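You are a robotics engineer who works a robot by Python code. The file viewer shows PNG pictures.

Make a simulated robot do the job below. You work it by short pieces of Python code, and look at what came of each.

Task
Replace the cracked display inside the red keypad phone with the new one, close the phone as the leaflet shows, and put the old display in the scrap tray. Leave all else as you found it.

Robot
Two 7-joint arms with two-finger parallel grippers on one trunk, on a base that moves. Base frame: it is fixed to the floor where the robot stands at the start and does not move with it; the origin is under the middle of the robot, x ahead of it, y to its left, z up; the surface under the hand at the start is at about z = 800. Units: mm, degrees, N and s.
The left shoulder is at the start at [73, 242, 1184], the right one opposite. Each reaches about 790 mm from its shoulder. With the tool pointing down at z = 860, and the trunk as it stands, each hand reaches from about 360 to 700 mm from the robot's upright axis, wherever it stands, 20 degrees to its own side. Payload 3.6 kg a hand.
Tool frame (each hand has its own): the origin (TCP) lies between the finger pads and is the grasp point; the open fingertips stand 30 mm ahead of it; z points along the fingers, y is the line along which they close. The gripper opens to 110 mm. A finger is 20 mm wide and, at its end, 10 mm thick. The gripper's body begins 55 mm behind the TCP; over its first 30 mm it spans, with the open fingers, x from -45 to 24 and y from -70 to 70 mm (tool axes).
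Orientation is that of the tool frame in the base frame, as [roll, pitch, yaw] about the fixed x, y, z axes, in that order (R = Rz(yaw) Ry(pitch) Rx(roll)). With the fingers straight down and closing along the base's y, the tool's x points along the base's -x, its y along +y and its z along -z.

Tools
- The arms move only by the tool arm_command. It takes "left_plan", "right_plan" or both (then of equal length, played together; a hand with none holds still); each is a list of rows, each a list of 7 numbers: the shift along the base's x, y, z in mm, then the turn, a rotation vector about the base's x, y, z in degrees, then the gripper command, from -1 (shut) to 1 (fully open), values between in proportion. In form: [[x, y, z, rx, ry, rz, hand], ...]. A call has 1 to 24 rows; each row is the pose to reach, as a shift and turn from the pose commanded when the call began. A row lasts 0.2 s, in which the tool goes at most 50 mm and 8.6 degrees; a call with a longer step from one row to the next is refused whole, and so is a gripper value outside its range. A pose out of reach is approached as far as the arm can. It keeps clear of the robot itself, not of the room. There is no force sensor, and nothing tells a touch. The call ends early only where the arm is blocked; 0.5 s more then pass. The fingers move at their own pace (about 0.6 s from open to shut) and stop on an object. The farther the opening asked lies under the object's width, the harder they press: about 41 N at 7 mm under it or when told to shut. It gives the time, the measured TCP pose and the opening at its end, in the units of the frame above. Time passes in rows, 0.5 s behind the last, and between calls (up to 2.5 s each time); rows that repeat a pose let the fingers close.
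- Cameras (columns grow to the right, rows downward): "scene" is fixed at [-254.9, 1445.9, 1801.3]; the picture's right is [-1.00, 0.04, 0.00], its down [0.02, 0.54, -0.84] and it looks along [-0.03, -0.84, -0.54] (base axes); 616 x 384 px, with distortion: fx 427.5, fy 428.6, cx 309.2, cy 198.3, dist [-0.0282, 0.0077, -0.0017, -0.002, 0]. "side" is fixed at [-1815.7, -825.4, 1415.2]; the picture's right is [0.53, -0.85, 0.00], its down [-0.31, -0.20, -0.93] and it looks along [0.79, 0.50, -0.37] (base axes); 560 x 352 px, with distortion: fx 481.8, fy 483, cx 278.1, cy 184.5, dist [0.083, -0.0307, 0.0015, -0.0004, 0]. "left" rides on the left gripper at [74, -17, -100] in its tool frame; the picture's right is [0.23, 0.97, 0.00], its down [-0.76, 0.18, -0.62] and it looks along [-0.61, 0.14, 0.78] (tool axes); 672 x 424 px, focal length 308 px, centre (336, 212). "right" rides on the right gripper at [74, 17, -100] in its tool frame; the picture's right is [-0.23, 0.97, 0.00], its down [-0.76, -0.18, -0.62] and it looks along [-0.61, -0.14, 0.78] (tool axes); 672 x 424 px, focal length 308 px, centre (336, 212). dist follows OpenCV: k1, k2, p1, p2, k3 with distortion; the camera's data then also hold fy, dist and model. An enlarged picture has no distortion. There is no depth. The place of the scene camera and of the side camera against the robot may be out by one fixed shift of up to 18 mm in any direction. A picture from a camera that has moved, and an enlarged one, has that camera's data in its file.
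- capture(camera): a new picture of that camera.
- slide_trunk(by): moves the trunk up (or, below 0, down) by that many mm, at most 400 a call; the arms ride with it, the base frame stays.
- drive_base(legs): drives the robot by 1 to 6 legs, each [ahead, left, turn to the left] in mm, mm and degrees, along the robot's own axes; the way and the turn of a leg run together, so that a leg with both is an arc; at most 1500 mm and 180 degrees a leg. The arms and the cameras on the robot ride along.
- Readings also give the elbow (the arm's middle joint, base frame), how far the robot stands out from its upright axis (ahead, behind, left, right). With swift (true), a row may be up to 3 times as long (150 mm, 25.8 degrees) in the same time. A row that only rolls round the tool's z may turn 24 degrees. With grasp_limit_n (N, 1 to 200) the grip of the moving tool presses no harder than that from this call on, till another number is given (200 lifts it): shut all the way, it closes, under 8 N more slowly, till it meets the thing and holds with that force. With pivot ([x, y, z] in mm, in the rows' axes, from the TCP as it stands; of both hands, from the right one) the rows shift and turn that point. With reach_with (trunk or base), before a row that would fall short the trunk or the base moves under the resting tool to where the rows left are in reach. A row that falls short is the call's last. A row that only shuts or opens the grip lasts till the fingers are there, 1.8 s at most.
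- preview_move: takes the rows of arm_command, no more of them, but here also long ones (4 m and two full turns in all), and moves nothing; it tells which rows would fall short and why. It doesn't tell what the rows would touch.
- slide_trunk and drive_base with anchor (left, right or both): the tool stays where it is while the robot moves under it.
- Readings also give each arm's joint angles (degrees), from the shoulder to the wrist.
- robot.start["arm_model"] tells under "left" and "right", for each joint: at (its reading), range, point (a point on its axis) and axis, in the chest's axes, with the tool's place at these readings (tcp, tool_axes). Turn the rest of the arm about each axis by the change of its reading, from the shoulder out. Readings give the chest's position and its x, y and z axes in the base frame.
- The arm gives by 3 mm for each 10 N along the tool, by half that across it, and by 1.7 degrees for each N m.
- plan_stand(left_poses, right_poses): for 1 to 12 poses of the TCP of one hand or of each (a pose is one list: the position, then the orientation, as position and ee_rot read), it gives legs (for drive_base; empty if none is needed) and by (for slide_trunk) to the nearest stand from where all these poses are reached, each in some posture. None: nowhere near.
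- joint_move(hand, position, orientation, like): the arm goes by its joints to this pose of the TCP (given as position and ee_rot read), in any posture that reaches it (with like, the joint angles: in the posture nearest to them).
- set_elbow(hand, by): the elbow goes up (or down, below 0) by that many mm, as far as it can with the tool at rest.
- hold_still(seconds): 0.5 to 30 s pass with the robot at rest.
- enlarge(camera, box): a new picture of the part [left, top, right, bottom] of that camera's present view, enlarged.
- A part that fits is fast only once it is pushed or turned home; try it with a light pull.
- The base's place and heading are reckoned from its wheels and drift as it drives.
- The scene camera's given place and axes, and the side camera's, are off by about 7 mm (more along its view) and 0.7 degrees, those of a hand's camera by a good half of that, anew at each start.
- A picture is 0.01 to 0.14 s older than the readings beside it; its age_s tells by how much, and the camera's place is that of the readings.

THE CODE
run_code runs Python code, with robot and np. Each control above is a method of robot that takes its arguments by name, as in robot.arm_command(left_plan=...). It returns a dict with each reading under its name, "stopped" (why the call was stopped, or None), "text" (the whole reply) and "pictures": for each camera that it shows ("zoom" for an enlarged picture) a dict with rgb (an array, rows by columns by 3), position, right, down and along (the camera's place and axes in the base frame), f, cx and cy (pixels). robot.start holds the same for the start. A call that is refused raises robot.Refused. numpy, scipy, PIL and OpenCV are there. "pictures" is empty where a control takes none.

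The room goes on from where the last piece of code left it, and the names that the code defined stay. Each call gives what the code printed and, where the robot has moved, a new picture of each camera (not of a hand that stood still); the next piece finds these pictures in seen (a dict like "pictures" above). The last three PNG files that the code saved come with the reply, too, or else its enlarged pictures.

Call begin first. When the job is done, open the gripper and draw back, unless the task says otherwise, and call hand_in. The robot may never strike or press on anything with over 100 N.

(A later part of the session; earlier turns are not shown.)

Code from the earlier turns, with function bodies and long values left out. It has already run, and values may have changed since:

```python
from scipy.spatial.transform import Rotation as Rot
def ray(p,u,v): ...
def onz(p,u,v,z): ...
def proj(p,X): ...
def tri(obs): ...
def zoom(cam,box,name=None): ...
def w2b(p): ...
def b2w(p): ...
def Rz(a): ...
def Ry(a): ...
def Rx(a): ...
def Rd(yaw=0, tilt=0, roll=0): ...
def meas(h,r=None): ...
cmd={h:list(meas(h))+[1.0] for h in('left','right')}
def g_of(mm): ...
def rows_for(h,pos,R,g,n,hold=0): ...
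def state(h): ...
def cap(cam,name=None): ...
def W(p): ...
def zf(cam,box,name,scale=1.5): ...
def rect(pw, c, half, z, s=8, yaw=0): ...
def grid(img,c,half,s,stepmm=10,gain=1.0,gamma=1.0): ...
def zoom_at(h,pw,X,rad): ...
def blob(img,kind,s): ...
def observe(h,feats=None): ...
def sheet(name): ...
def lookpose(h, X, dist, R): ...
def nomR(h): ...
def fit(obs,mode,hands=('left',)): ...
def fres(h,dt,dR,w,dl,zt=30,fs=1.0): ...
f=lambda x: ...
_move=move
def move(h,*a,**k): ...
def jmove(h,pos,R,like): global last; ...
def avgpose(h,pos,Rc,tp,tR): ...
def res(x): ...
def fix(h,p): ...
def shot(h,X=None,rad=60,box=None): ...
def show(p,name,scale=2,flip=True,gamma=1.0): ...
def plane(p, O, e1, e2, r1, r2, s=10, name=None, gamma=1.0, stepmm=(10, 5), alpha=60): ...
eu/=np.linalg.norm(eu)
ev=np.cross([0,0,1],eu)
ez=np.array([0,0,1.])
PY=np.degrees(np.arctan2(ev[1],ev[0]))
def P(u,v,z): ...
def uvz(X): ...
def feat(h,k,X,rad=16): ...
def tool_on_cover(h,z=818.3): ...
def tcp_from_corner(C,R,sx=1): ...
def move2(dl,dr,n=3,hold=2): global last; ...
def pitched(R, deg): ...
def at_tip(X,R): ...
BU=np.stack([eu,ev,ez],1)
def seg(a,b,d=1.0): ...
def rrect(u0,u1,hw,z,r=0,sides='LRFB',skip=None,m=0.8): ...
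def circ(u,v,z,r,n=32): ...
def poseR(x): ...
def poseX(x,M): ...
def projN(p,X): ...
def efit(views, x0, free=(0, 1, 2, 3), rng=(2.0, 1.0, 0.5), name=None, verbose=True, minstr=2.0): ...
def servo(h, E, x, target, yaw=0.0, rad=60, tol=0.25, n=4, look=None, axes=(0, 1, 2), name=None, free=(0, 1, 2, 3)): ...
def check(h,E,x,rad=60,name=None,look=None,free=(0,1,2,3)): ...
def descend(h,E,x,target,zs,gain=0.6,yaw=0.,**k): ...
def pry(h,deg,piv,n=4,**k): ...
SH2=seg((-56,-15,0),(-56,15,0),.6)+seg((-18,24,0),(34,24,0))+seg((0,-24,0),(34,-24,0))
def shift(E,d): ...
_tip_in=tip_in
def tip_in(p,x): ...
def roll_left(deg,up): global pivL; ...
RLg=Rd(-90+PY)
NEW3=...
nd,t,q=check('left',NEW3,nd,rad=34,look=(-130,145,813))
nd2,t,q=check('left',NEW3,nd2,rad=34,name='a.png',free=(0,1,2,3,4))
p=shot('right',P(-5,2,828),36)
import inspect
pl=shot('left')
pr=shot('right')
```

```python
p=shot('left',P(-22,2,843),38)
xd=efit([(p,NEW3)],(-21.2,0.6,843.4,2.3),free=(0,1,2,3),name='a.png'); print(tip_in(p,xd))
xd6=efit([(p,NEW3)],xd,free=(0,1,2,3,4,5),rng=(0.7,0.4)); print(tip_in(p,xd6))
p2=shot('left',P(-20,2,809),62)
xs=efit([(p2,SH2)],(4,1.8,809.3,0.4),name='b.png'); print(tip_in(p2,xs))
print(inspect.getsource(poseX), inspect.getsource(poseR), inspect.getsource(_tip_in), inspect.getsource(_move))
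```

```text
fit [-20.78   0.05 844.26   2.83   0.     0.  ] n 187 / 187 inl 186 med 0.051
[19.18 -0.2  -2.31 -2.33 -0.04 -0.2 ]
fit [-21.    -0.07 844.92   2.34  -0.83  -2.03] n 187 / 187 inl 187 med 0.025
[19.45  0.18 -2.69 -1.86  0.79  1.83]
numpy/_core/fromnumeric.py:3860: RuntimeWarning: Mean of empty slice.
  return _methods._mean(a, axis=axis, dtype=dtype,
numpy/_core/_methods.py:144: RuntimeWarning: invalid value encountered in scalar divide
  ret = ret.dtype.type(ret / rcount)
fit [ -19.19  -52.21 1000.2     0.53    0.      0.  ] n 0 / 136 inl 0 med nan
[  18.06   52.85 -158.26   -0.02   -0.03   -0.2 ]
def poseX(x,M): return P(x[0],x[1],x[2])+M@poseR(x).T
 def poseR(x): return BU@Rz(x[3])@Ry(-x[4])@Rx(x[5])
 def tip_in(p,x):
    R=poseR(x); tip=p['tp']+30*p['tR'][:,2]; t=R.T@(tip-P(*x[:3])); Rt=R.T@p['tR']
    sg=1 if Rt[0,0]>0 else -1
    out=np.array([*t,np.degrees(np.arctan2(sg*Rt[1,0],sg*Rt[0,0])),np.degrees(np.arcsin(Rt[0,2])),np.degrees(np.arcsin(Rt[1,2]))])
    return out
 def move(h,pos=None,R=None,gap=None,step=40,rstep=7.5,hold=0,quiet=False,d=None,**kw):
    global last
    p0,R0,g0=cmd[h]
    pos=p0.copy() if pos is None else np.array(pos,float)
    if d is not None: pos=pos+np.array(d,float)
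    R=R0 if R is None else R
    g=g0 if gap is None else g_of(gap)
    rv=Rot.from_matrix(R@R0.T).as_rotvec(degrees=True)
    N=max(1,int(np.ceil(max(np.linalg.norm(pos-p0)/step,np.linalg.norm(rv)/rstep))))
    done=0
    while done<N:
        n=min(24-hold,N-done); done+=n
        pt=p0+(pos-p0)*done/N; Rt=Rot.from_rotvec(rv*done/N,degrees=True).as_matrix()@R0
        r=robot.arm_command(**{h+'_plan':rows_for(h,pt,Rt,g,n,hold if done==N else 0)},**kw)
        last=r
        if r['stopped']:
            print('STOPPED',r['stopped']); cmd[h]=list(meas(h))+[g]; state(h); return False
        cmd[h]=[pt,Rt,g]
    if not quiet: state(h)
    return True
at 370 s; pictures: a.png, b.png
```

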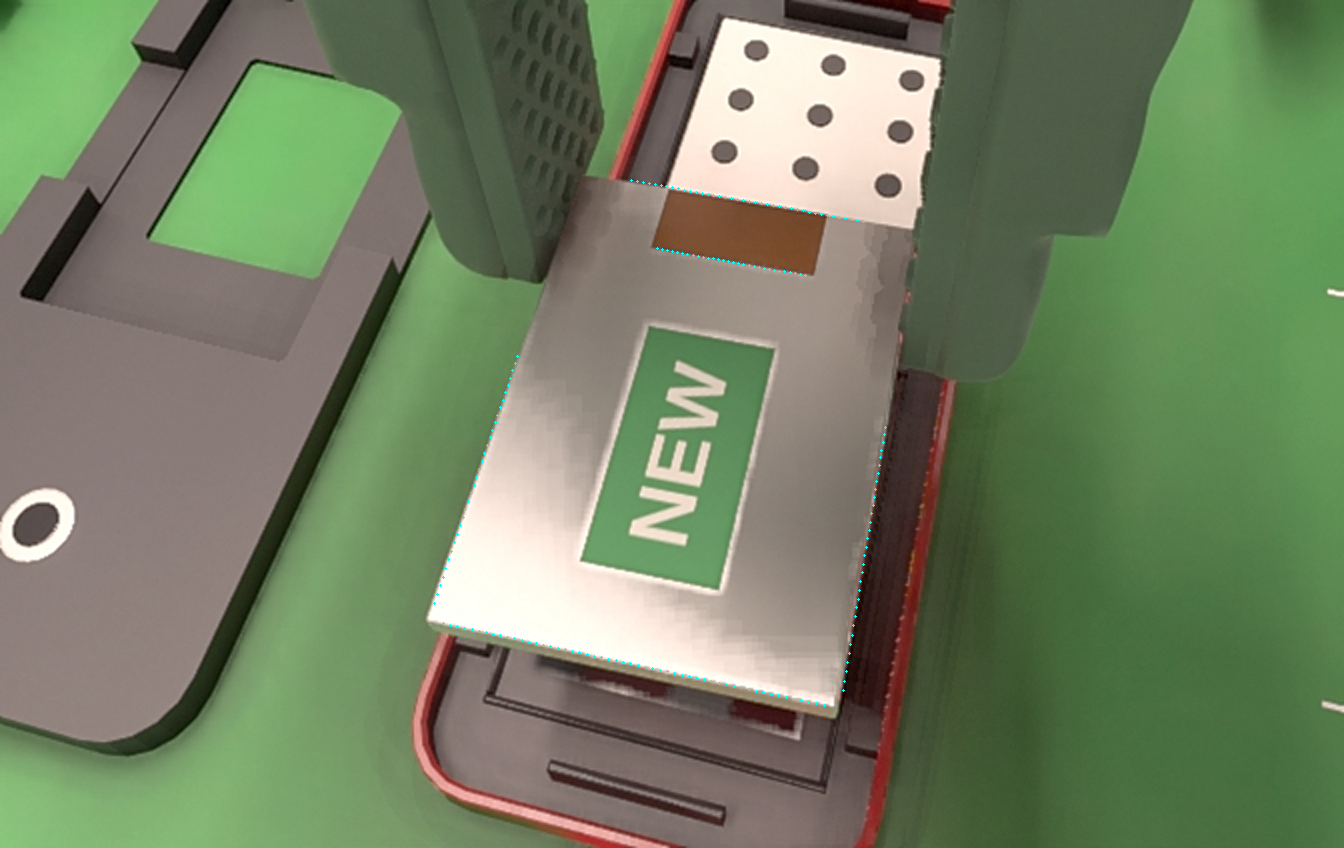

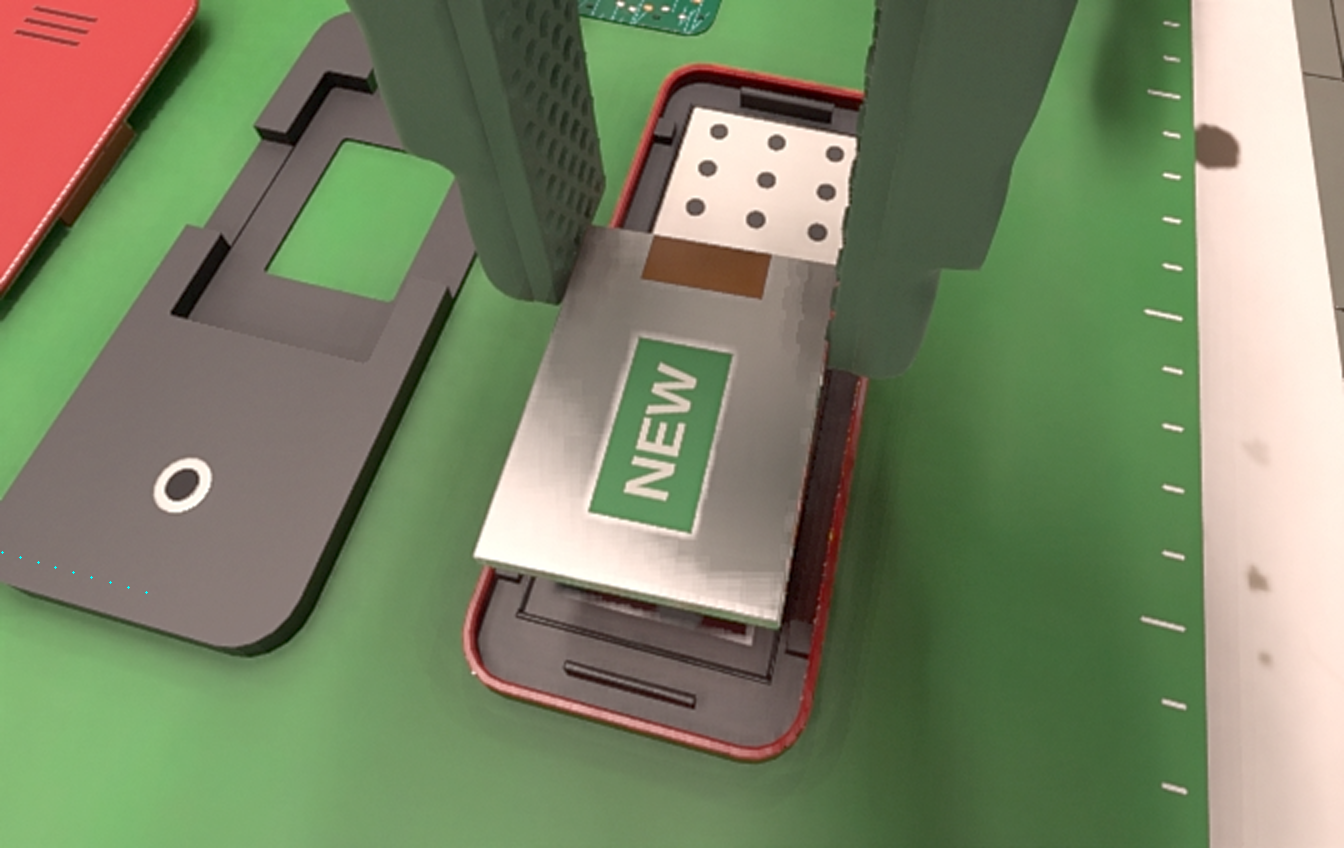

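```python
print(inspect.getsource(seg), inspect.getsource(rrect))
plane(p2,P(0,0,808.7),eu,ev,(-62,70),(-32,36),s=9,name='a.png',gamma=.7,stepmm=(5,5),alpha=40)
p3=shot('left',P(-45,2,806),26)
plane(p3,P(0,0,805.0),eu,ev,(-56,-26),(-26,30),s=18,name='b.png',gamma=.6,stepmm=(2,2),alpha=30)
```

```text
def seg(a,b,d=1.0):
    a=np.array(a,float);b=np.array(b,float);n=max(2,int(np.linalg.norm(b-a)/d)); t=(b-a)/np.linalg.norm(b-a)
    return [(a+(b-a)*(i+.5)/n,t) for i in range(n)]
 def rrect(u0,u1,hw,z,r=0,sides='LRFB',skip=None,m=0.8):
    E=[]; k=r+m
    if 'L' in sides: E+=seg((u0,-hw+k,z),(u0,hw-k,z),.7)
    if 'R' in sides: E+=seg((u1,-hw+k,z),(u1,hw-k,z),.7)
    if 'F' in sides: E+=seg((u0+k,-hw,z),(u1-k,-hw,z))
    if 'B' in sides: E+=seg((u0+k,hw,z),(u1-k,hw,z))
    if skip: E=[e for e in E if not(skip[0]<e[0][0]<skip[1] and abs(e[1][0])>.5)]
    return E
at 370 s; pictures: a.png, b.png
```

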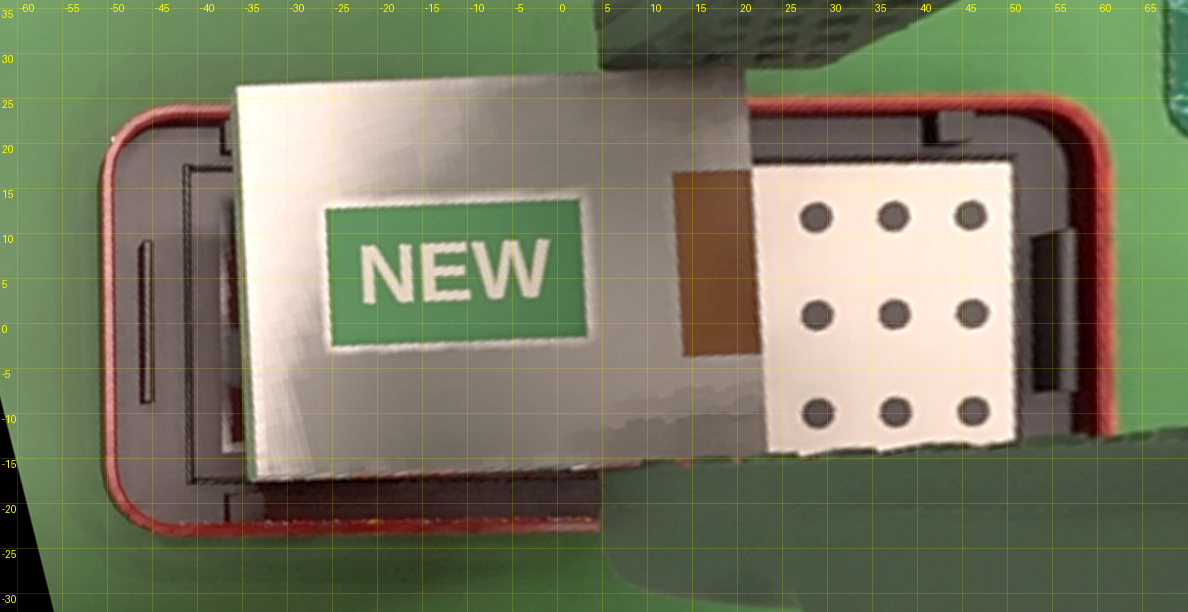

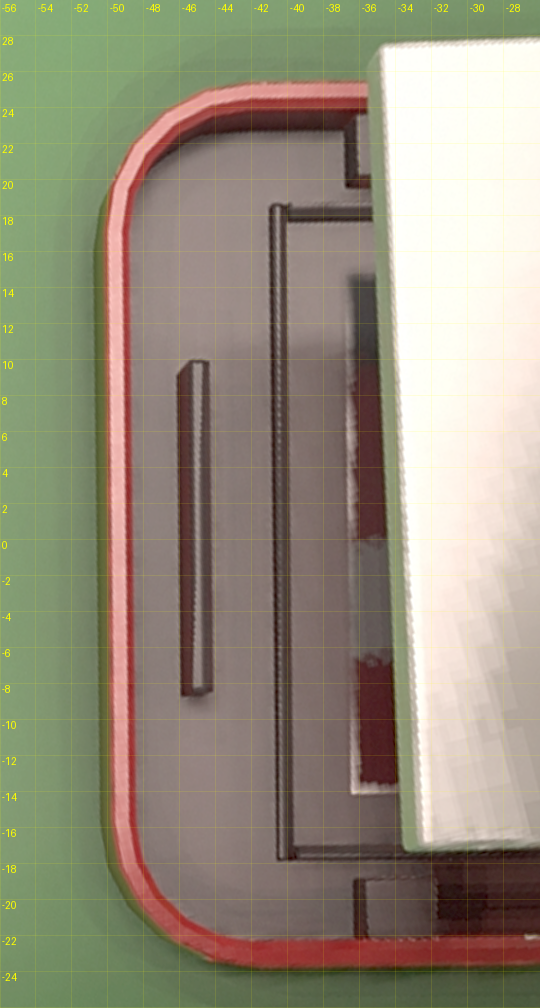

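```python
# in-hand transform (display top-centre frame in tool frame)
Rdsp=poseR(xd); IH_R=p['tR'].T@Rdsp; IH_p=p['tR'].T@(P(*xd[:3])-p['tp'])
def disp_pose(pp):  # from a picture's tool pose
    R=pp['tR']@IH_R; c=pp['tp']+pp['tR']@IH_p; return c,R
def disp_pt(pp,m):
    c,R=disp_pose(pp); return uvz(c+R@np.array(m,float))
def tool_for(far,yaw,pitch):
    R=poseR([0,0,0,yaw,pitch,0]); c=P(*far)-R@np.array([-22,0,-2.6])
    Rt=R@IH_R.T; return c-Rt@IH_p,Rt
tp_,Rt_=tool_for((-39.6,0.45,815),0.6,9)
print(uvz(tp_), Rot.from_matrix(Rt_@cmd['left'][1].T).as_rotvec(degrees=True))
move('left',tp_,Rt_,step=6,rstep=1.5,hold=3)
p3=shot('left',P(-35,1,808),34)
for m in [(-22,-17,-2.6),(-22,17,-2.6),(22,0,-2.6)]: print(disp_pt(p3,m))
plane(p3,P(0,0,805.0),eu,ev,(-56,-20),(-26,30),s=18,name='b.png',gamma=.6,stepmm=(2,2),alpha=30)
pr=shot('right',P(-15,1,812),36); show(pr,'r.png',2,gamma=.6)
```

```text
[ -3.65   0.74 851.36] [-8.96  0.26 -2.  ]
left W [447.94 -29.84 852.8 ] err [-2.1   0.16  1.44] roterr [0.07 0.16 0.42] gap 33.3 q [87.1, 11.3, -101.9, 89.6, 103.3, -79.7, 9.9]
[-39.11 -18.17 816.66]
[-39.7   15.82 816.51]
[  4.05  -0.4  823.46]
at 372 s; pictures: scene, left, side, b.png, r.png
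```

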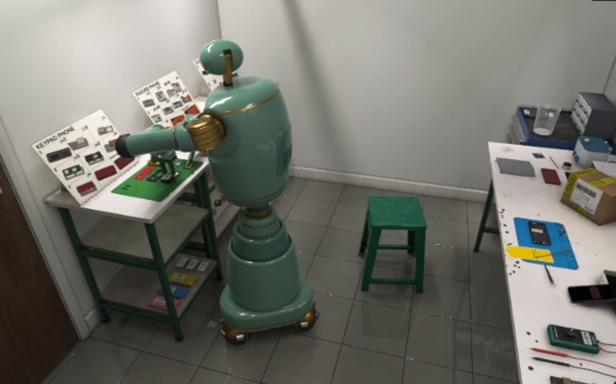

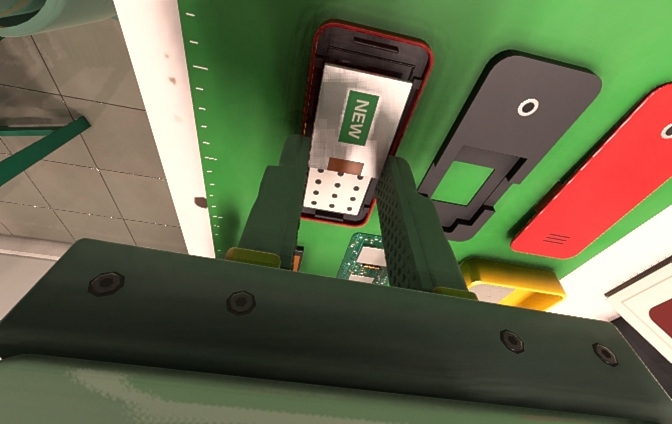

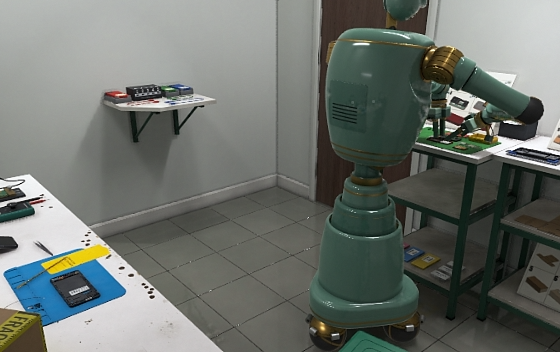

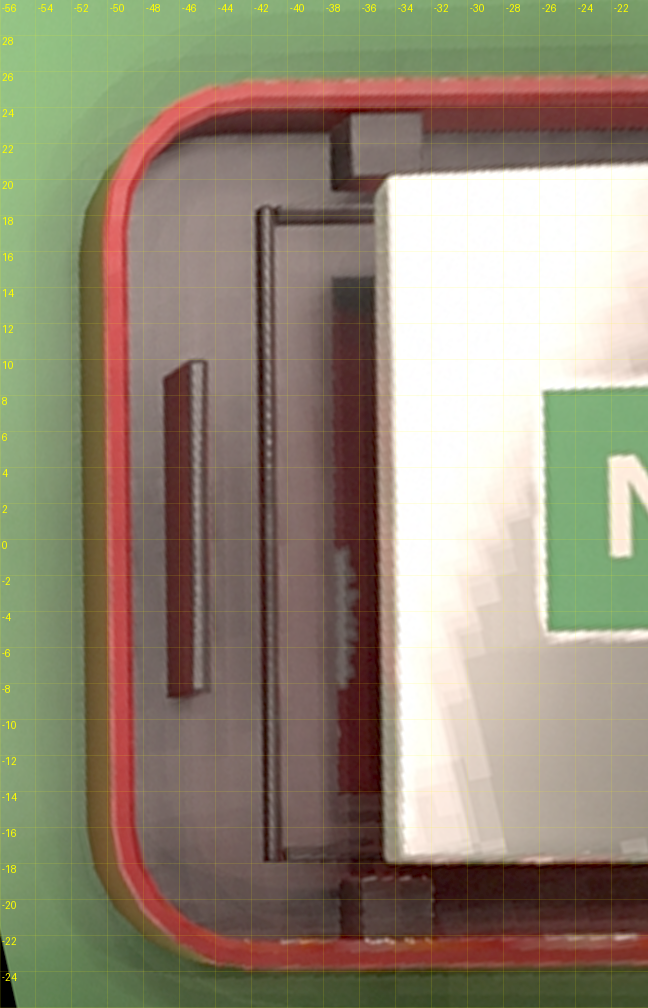

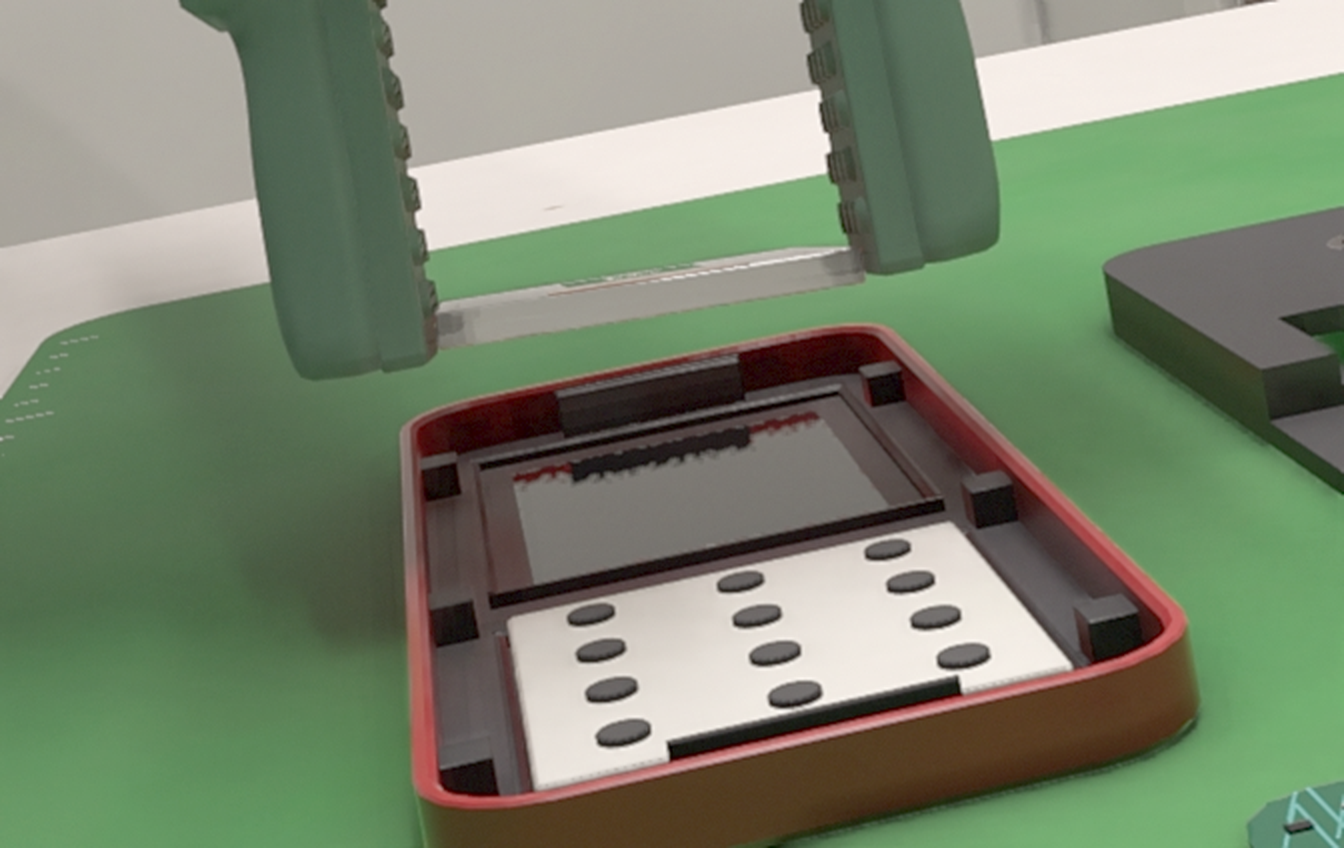

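```python
Rdsp=poseR(xd6); IH_R=p['tR'].T@Rdsp; IH_p=p['tR'].T@(P(*xd6[:3])-p['tp'])
def rep(pp):
    a=disp_pt(pp,(-22,-17,-2.6)); b=disp_pt(pp,(-22,17,-2.6)); c=disp_pt(pp,(22,0,-2.6))
    print('far',a,b,'mid',(a+b)/2,'yaw',round(np.degrees(np.arctan2(a[0]-b[0],b[1]-a[1])),2),'near',c)
    for s in(-1,1):
        for y in (17,23):
            pts=[uvz(pp['tp']+pp['tR']@np.array([sx*10,s*y,30.])) for sx in(-1,1)]; q=min(pts,key=lambda q:q[2]); print('  tipcorner',q,end='')
    print()
    return (a+b)/2
rep(p3)
tp_,Rt_=tool_for((-40.0,0.45,809),0.6,10.5)
print(uvz(tp_), Rot.from_matrix(Rt_@cmd['left'][1].T).as_rotvec(degrees=True))
move('left',tp_,Rt_,step=2,rstep=0.7,hold=3)
def look_seat():
    p3=shot('left',P(-35,1,808),30); m=rep(p3)
    plane(p3,P(0,0,805.0),eu,ev,(-56,-20),(-26,30),s=18,name='b.png',gamma=.6,stepmm=(2,2),alpha=30)
    pr=shot('right',P(-15,1,810),30); show(pr,'r.png',2,gamma=.6)
    return p3,pr,m
p3,pr,m=look_seat()
```

```text
far [-39.76 -18.17 818.16] [-39.88  15.8  816.87] mid [-39.82  -1.19 817.52] yaw 0.2 near [  3.73  -0.79 823.76]
  tipcorner [ -9.06 -17.41 821.77]  tipcorner [ -9.2  -23.41 821.78]  tipcorner [ -8.26  16.58 821.72]  tipcorner [ -8.11  22.58 821.71]
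[ -5.09   0.03 845.87] [-2.38 -1.86  0.82]
left W [449.54 -27.64 845.5 ] err [ 0.15  0.9  -0.37] roterr [ 0.23  0.08 -0.04] gap 33.3 q [85.7, 13.0, -101.9, 92.1, 98.0, -76.5, 10.9]
far [-39.92 -17.18 809.67] [-40.32  16.82 809.62] mid [-40.12  -0.18 809.64] yaw 0.67 near [  3.17   0.34 817.49]
  tipcorner [ -9.38 -16.3  814.42]  tipcorner [ -9.46 -22.29 814.21]  tipcorner [ -8.9   17.68 815.65]  tipcorner [ -8.81  23.67 815.86]
at 374 s; pictures: scene, left, side, b.png, r.png
```

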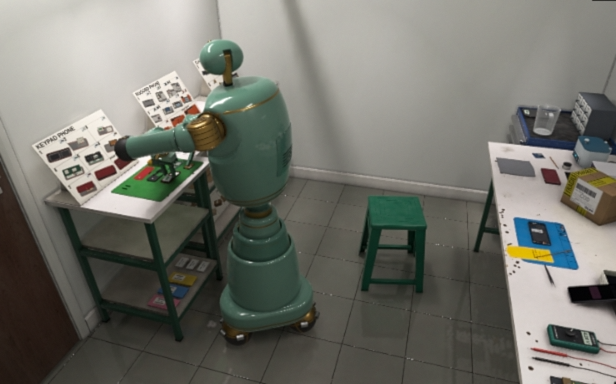

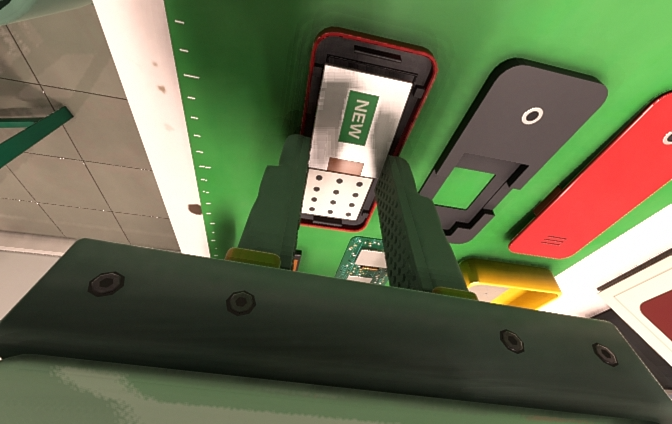

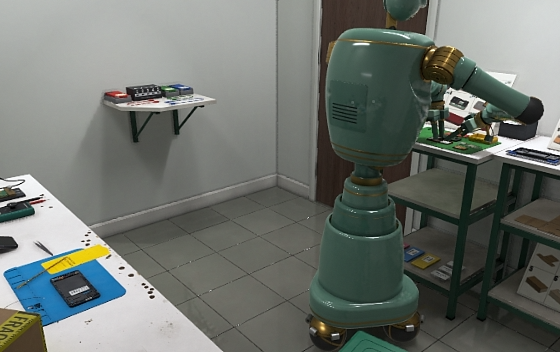

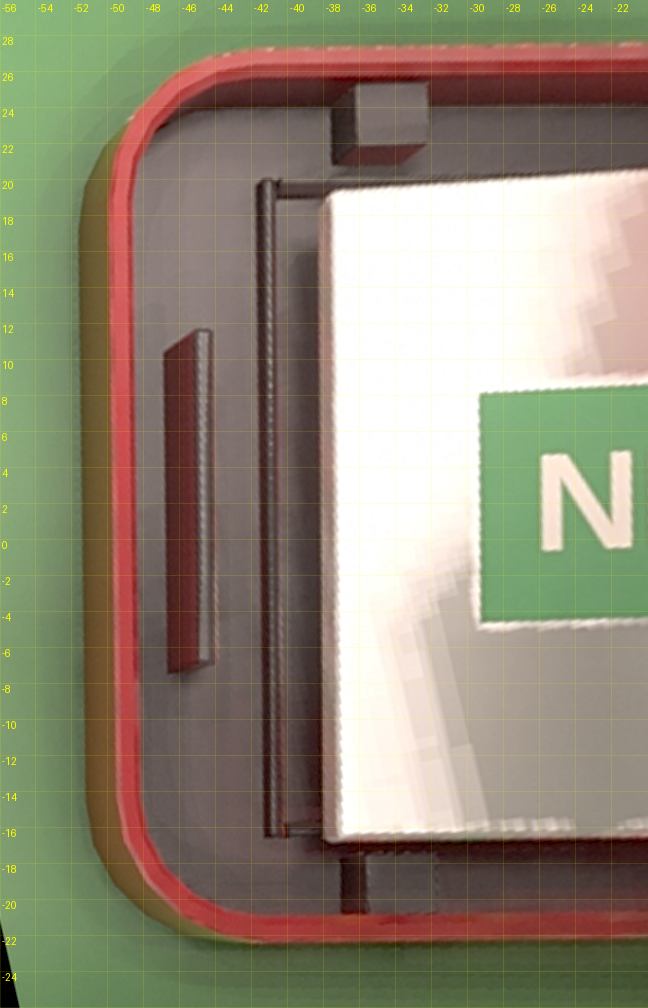

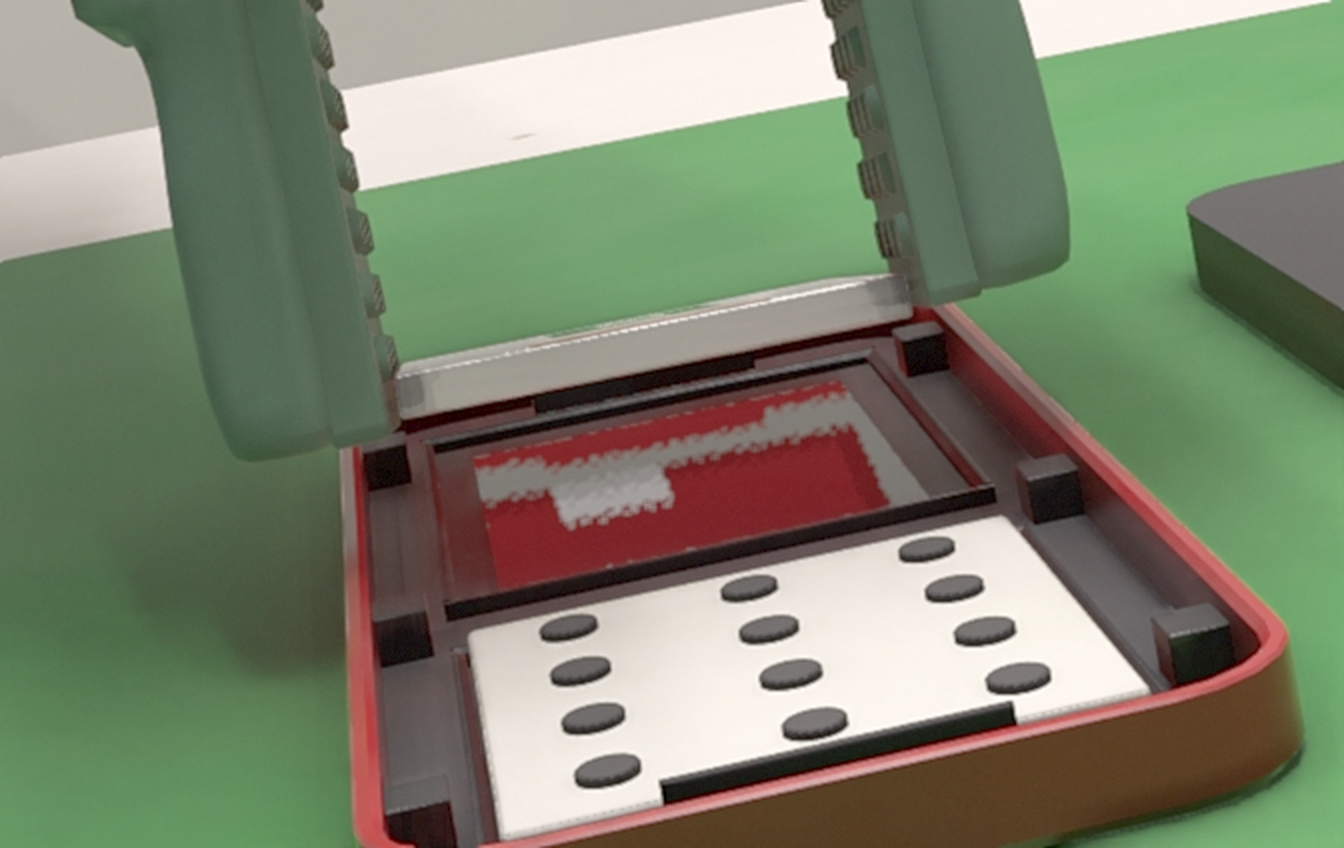

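```python
move('left',d=1.6*ev-2.3*ez,step=1,hold=3)
p3,pr,m=look_seat()
```

```text
left W [448.65 -28.14 843.8 ] err [-2.34  0.45  0.23] roterr [ 0.23  0.08 -0.04] gap 33.3 q [85.5, 12.9, -101.9, 91.6, 98.0, -76.4, 10.5]
far [-40.04 -16.96 807.59] [-40.4   17.04 807.53] mid [-40.22   0.04 807.56] yaw 0.6 near [  3.07   0.5  815.42]
  tipcorner [ -9.5  -16.12 812.35]  tipcorner [ -9.59 -22.11 812.14]  tipcorner [ -8.98  17.86 813.57]  tipcorner [ -8.89  23.85 813.79]
at 375 s; pictures: scene, side, b.png, r.png
```

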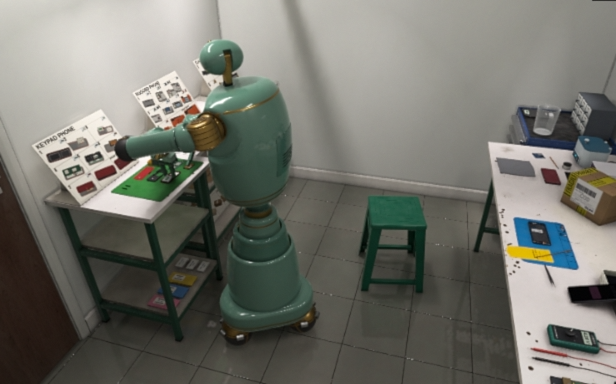

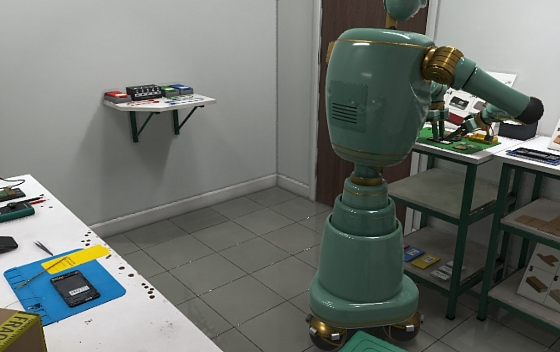

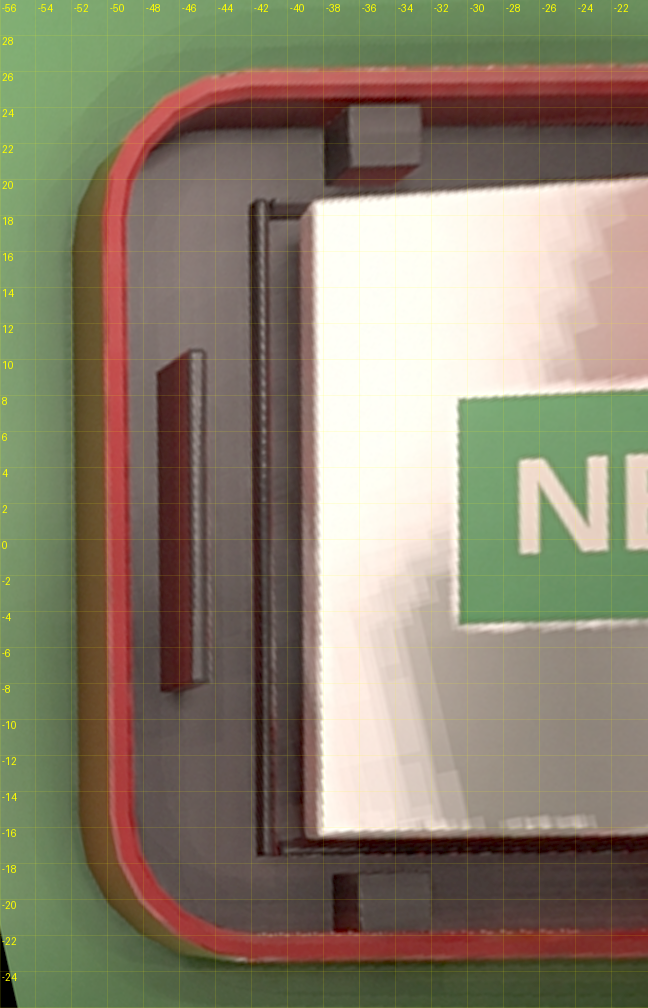

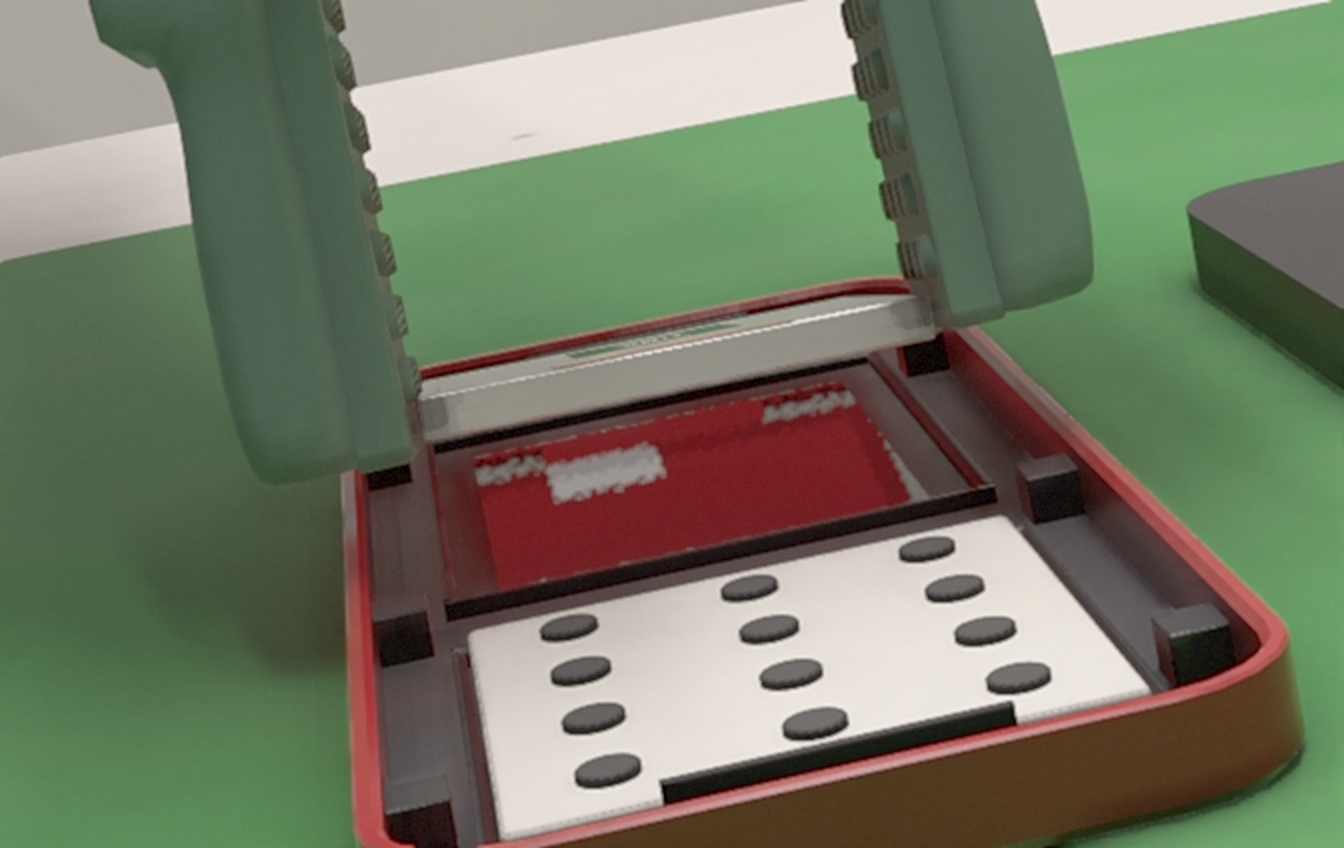

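```python
move('left',d=0.5*ev-0.4*eu-1.7*ez,step=1,hold=3)
p3,pr,m=look_seat()
```

```text
left W [451.29 -27.18 843.4 ] err [-0.22  1.03  1.53] roterr [ 0.23  0.08 -0.04] gap 33.3 q [85.3, 12.8, -101.9, 91.3, 97.8, -76.3, 10.3]
far [-39.98 -15.23 806.24] [-40.33  18.76 806.22] mid [-40.16   1.77 806.23] yaw 0.58 near [  3.14   2.21 814.06]
  tipcorner [ -9.44 -14.4  810.99]  tipcorner [ -9.53 -20.4  810.77]  tipcorner [ -8.91  19.57 812.24]  tipcorner [ -8.81  25.57 812.46]
at 376 s; pictures: scene, side, b.png, r.png
```

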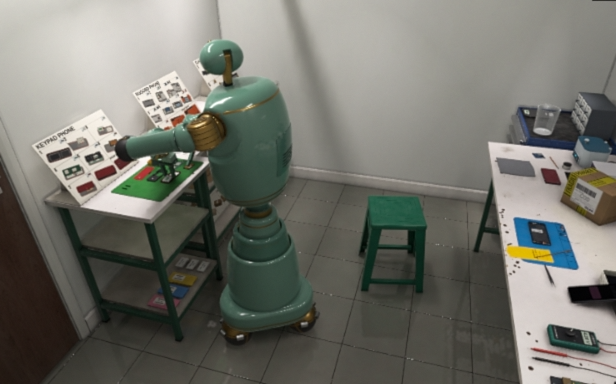

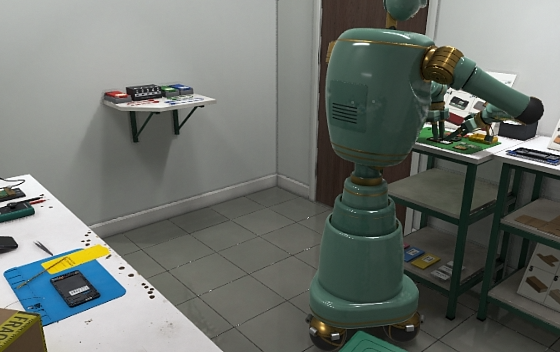

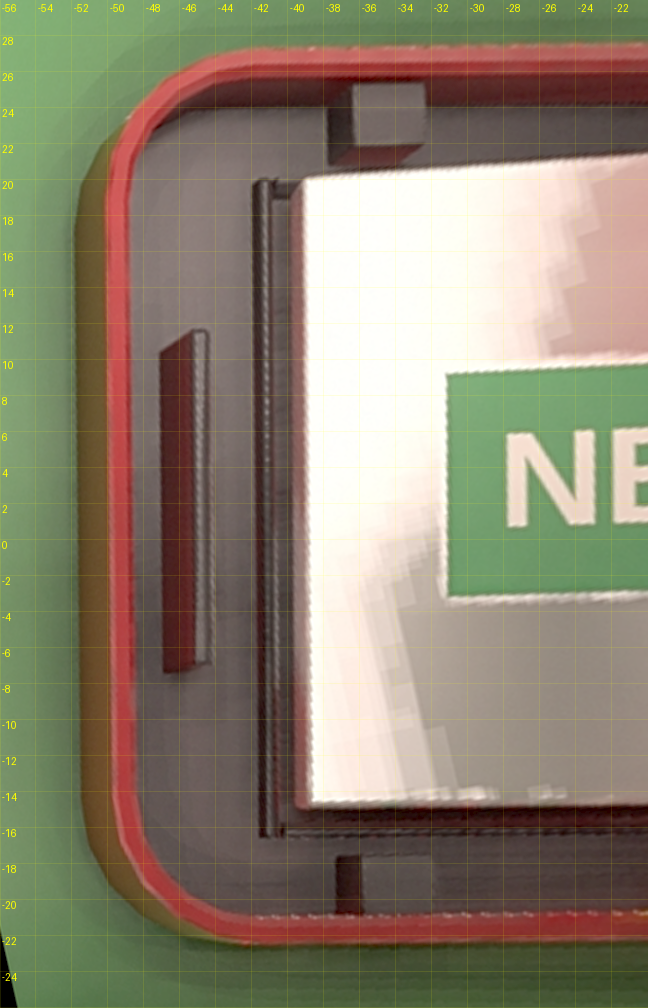

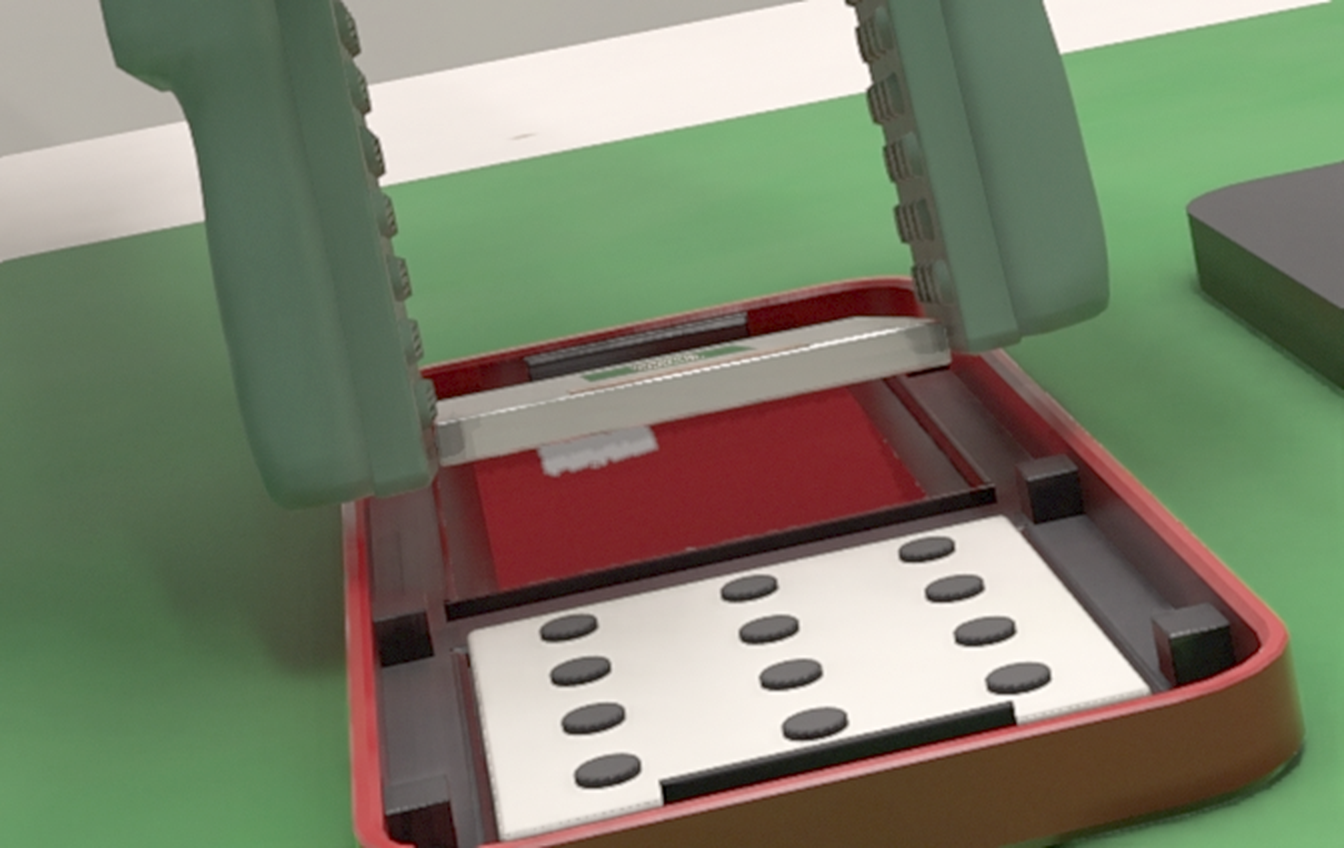

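```python
move('left',d=-0.4*eu-1.5*ez,step=0.7,hold=3)
p3,pr,m=look_seat()
```

```text
left W [450.42 -29.03 842.1 ] err [-1.1  -1.23  1.73] roterr [ 0.23  0.08 -0.04] gap 33.3 q [85.1, 12.7, -101.9, 90.9, 97.7, -76.2, 10.0]
far [-39.13 -15.36 804.85] [-39.5   18.64 804.77] mid [-39.31   1.64 804.81] yaw 0.62 near [  3.99   2.12 812.6 ]
  tipcorner [ -8.58 -14.5  809.57]  tipcorner [ -8.67 -20.5  809.36]  tipcorner [ -8.07  19.47 810.76]  tipcorner [ -7.98  25.47 810.97]
at 377 s; pictures: scene, side, b.png, r.png
```

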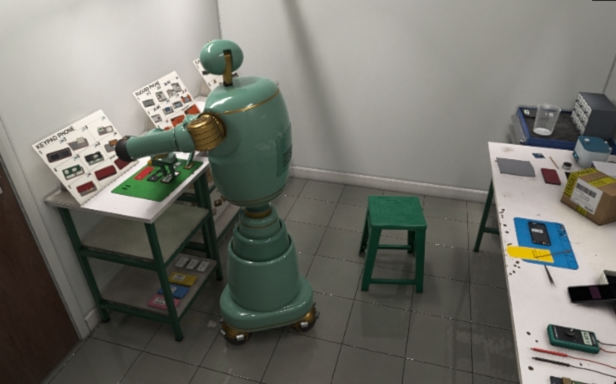

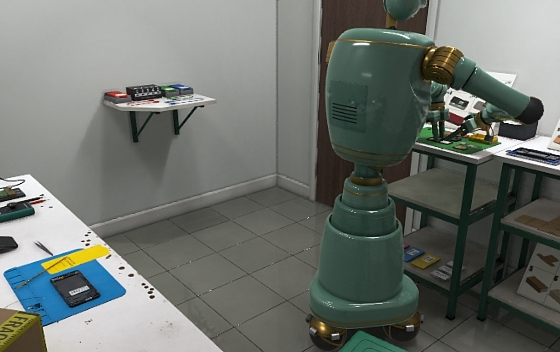

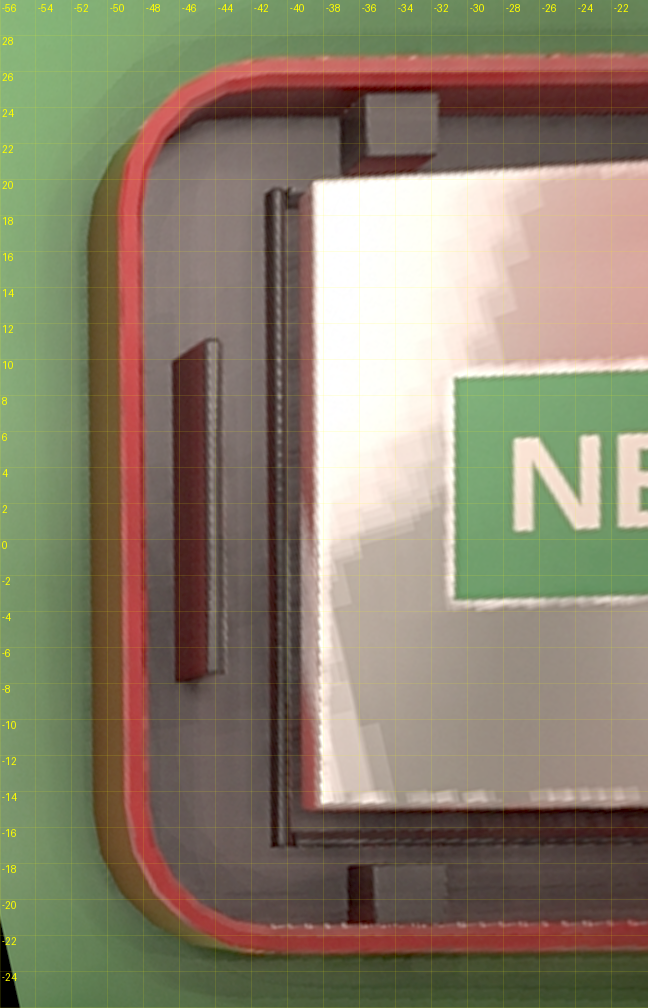

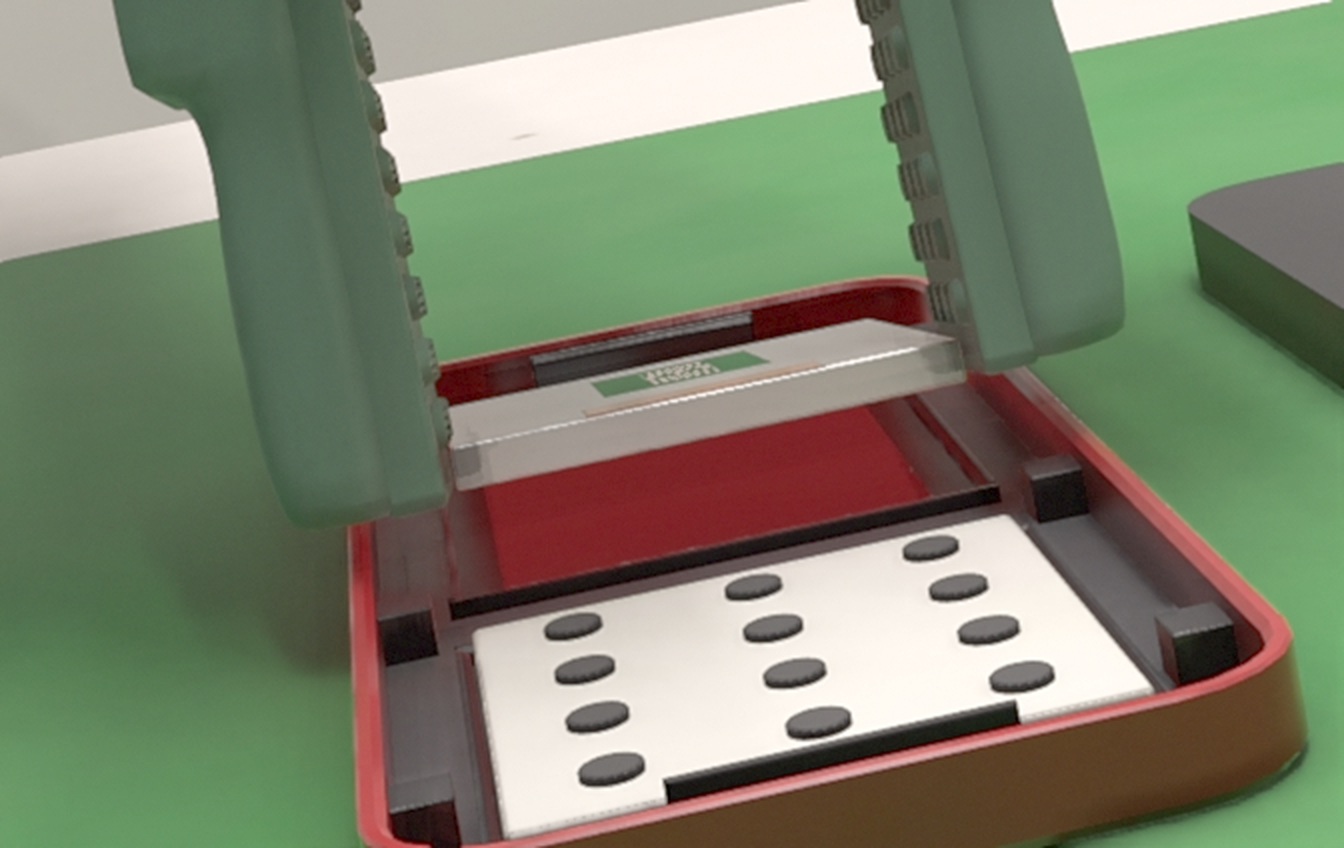

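```python
def refit_disp(name=None):
    global IH_R,IH_p
    p=shot('left',P(-20,2,812),36)
    c,R=disp_pose(p); Rl=BU.T@R
    yaw=np.degrees(np.arctan2(Rl[1,0],Rl[0,0])); pit=np.degrees(np.arcsin(Rl[2,0])); rol=np.degrees(np.arctan2(Rl[2,1],Rl[2,2]))
    x0=(*uvz(c),yaw,pit,rol); print('pred',np.round(x0,2))
    x=efit([(p,NEW3)],x0,free=(0,1,2,3,4,5),rng=(0.8,0.5,0.4),name=name); print('tip',tip_in(p,x))
    IH_R=p['tR'].T@poseR(x); IH_p=p['tR'].T@(P(*x[:3])-p['tp']); rep(p)
    return p,x
p4,x4=refit_disp('a.png')
```

```text
pred [-18.12   1.88 811.26   0.64  10.2   -0.14]
fit [-18.06   2.05 811.49   0.53   8.97   0.28] n 187 / 187 inl 186 med 0.037
tip [19.41  0.03 -2.48 -1.73  2.02  1.44]
far [-39.22 -15.13 805.41] [-39.56  18.87 805.57] mid [-39.39   1.87 805.49] yaw 0.57 near [  4.07   2.27 812.35]
  tipcorner [ -8.58 -14.5  809.57]  tipcorner [ -8.67 -20.5  809.36]  tipcorner [ -8.07  19.47 810.76]  tipcorner [ -7.98  25.47 810.97]
at 377 s; pictures: a.png
```

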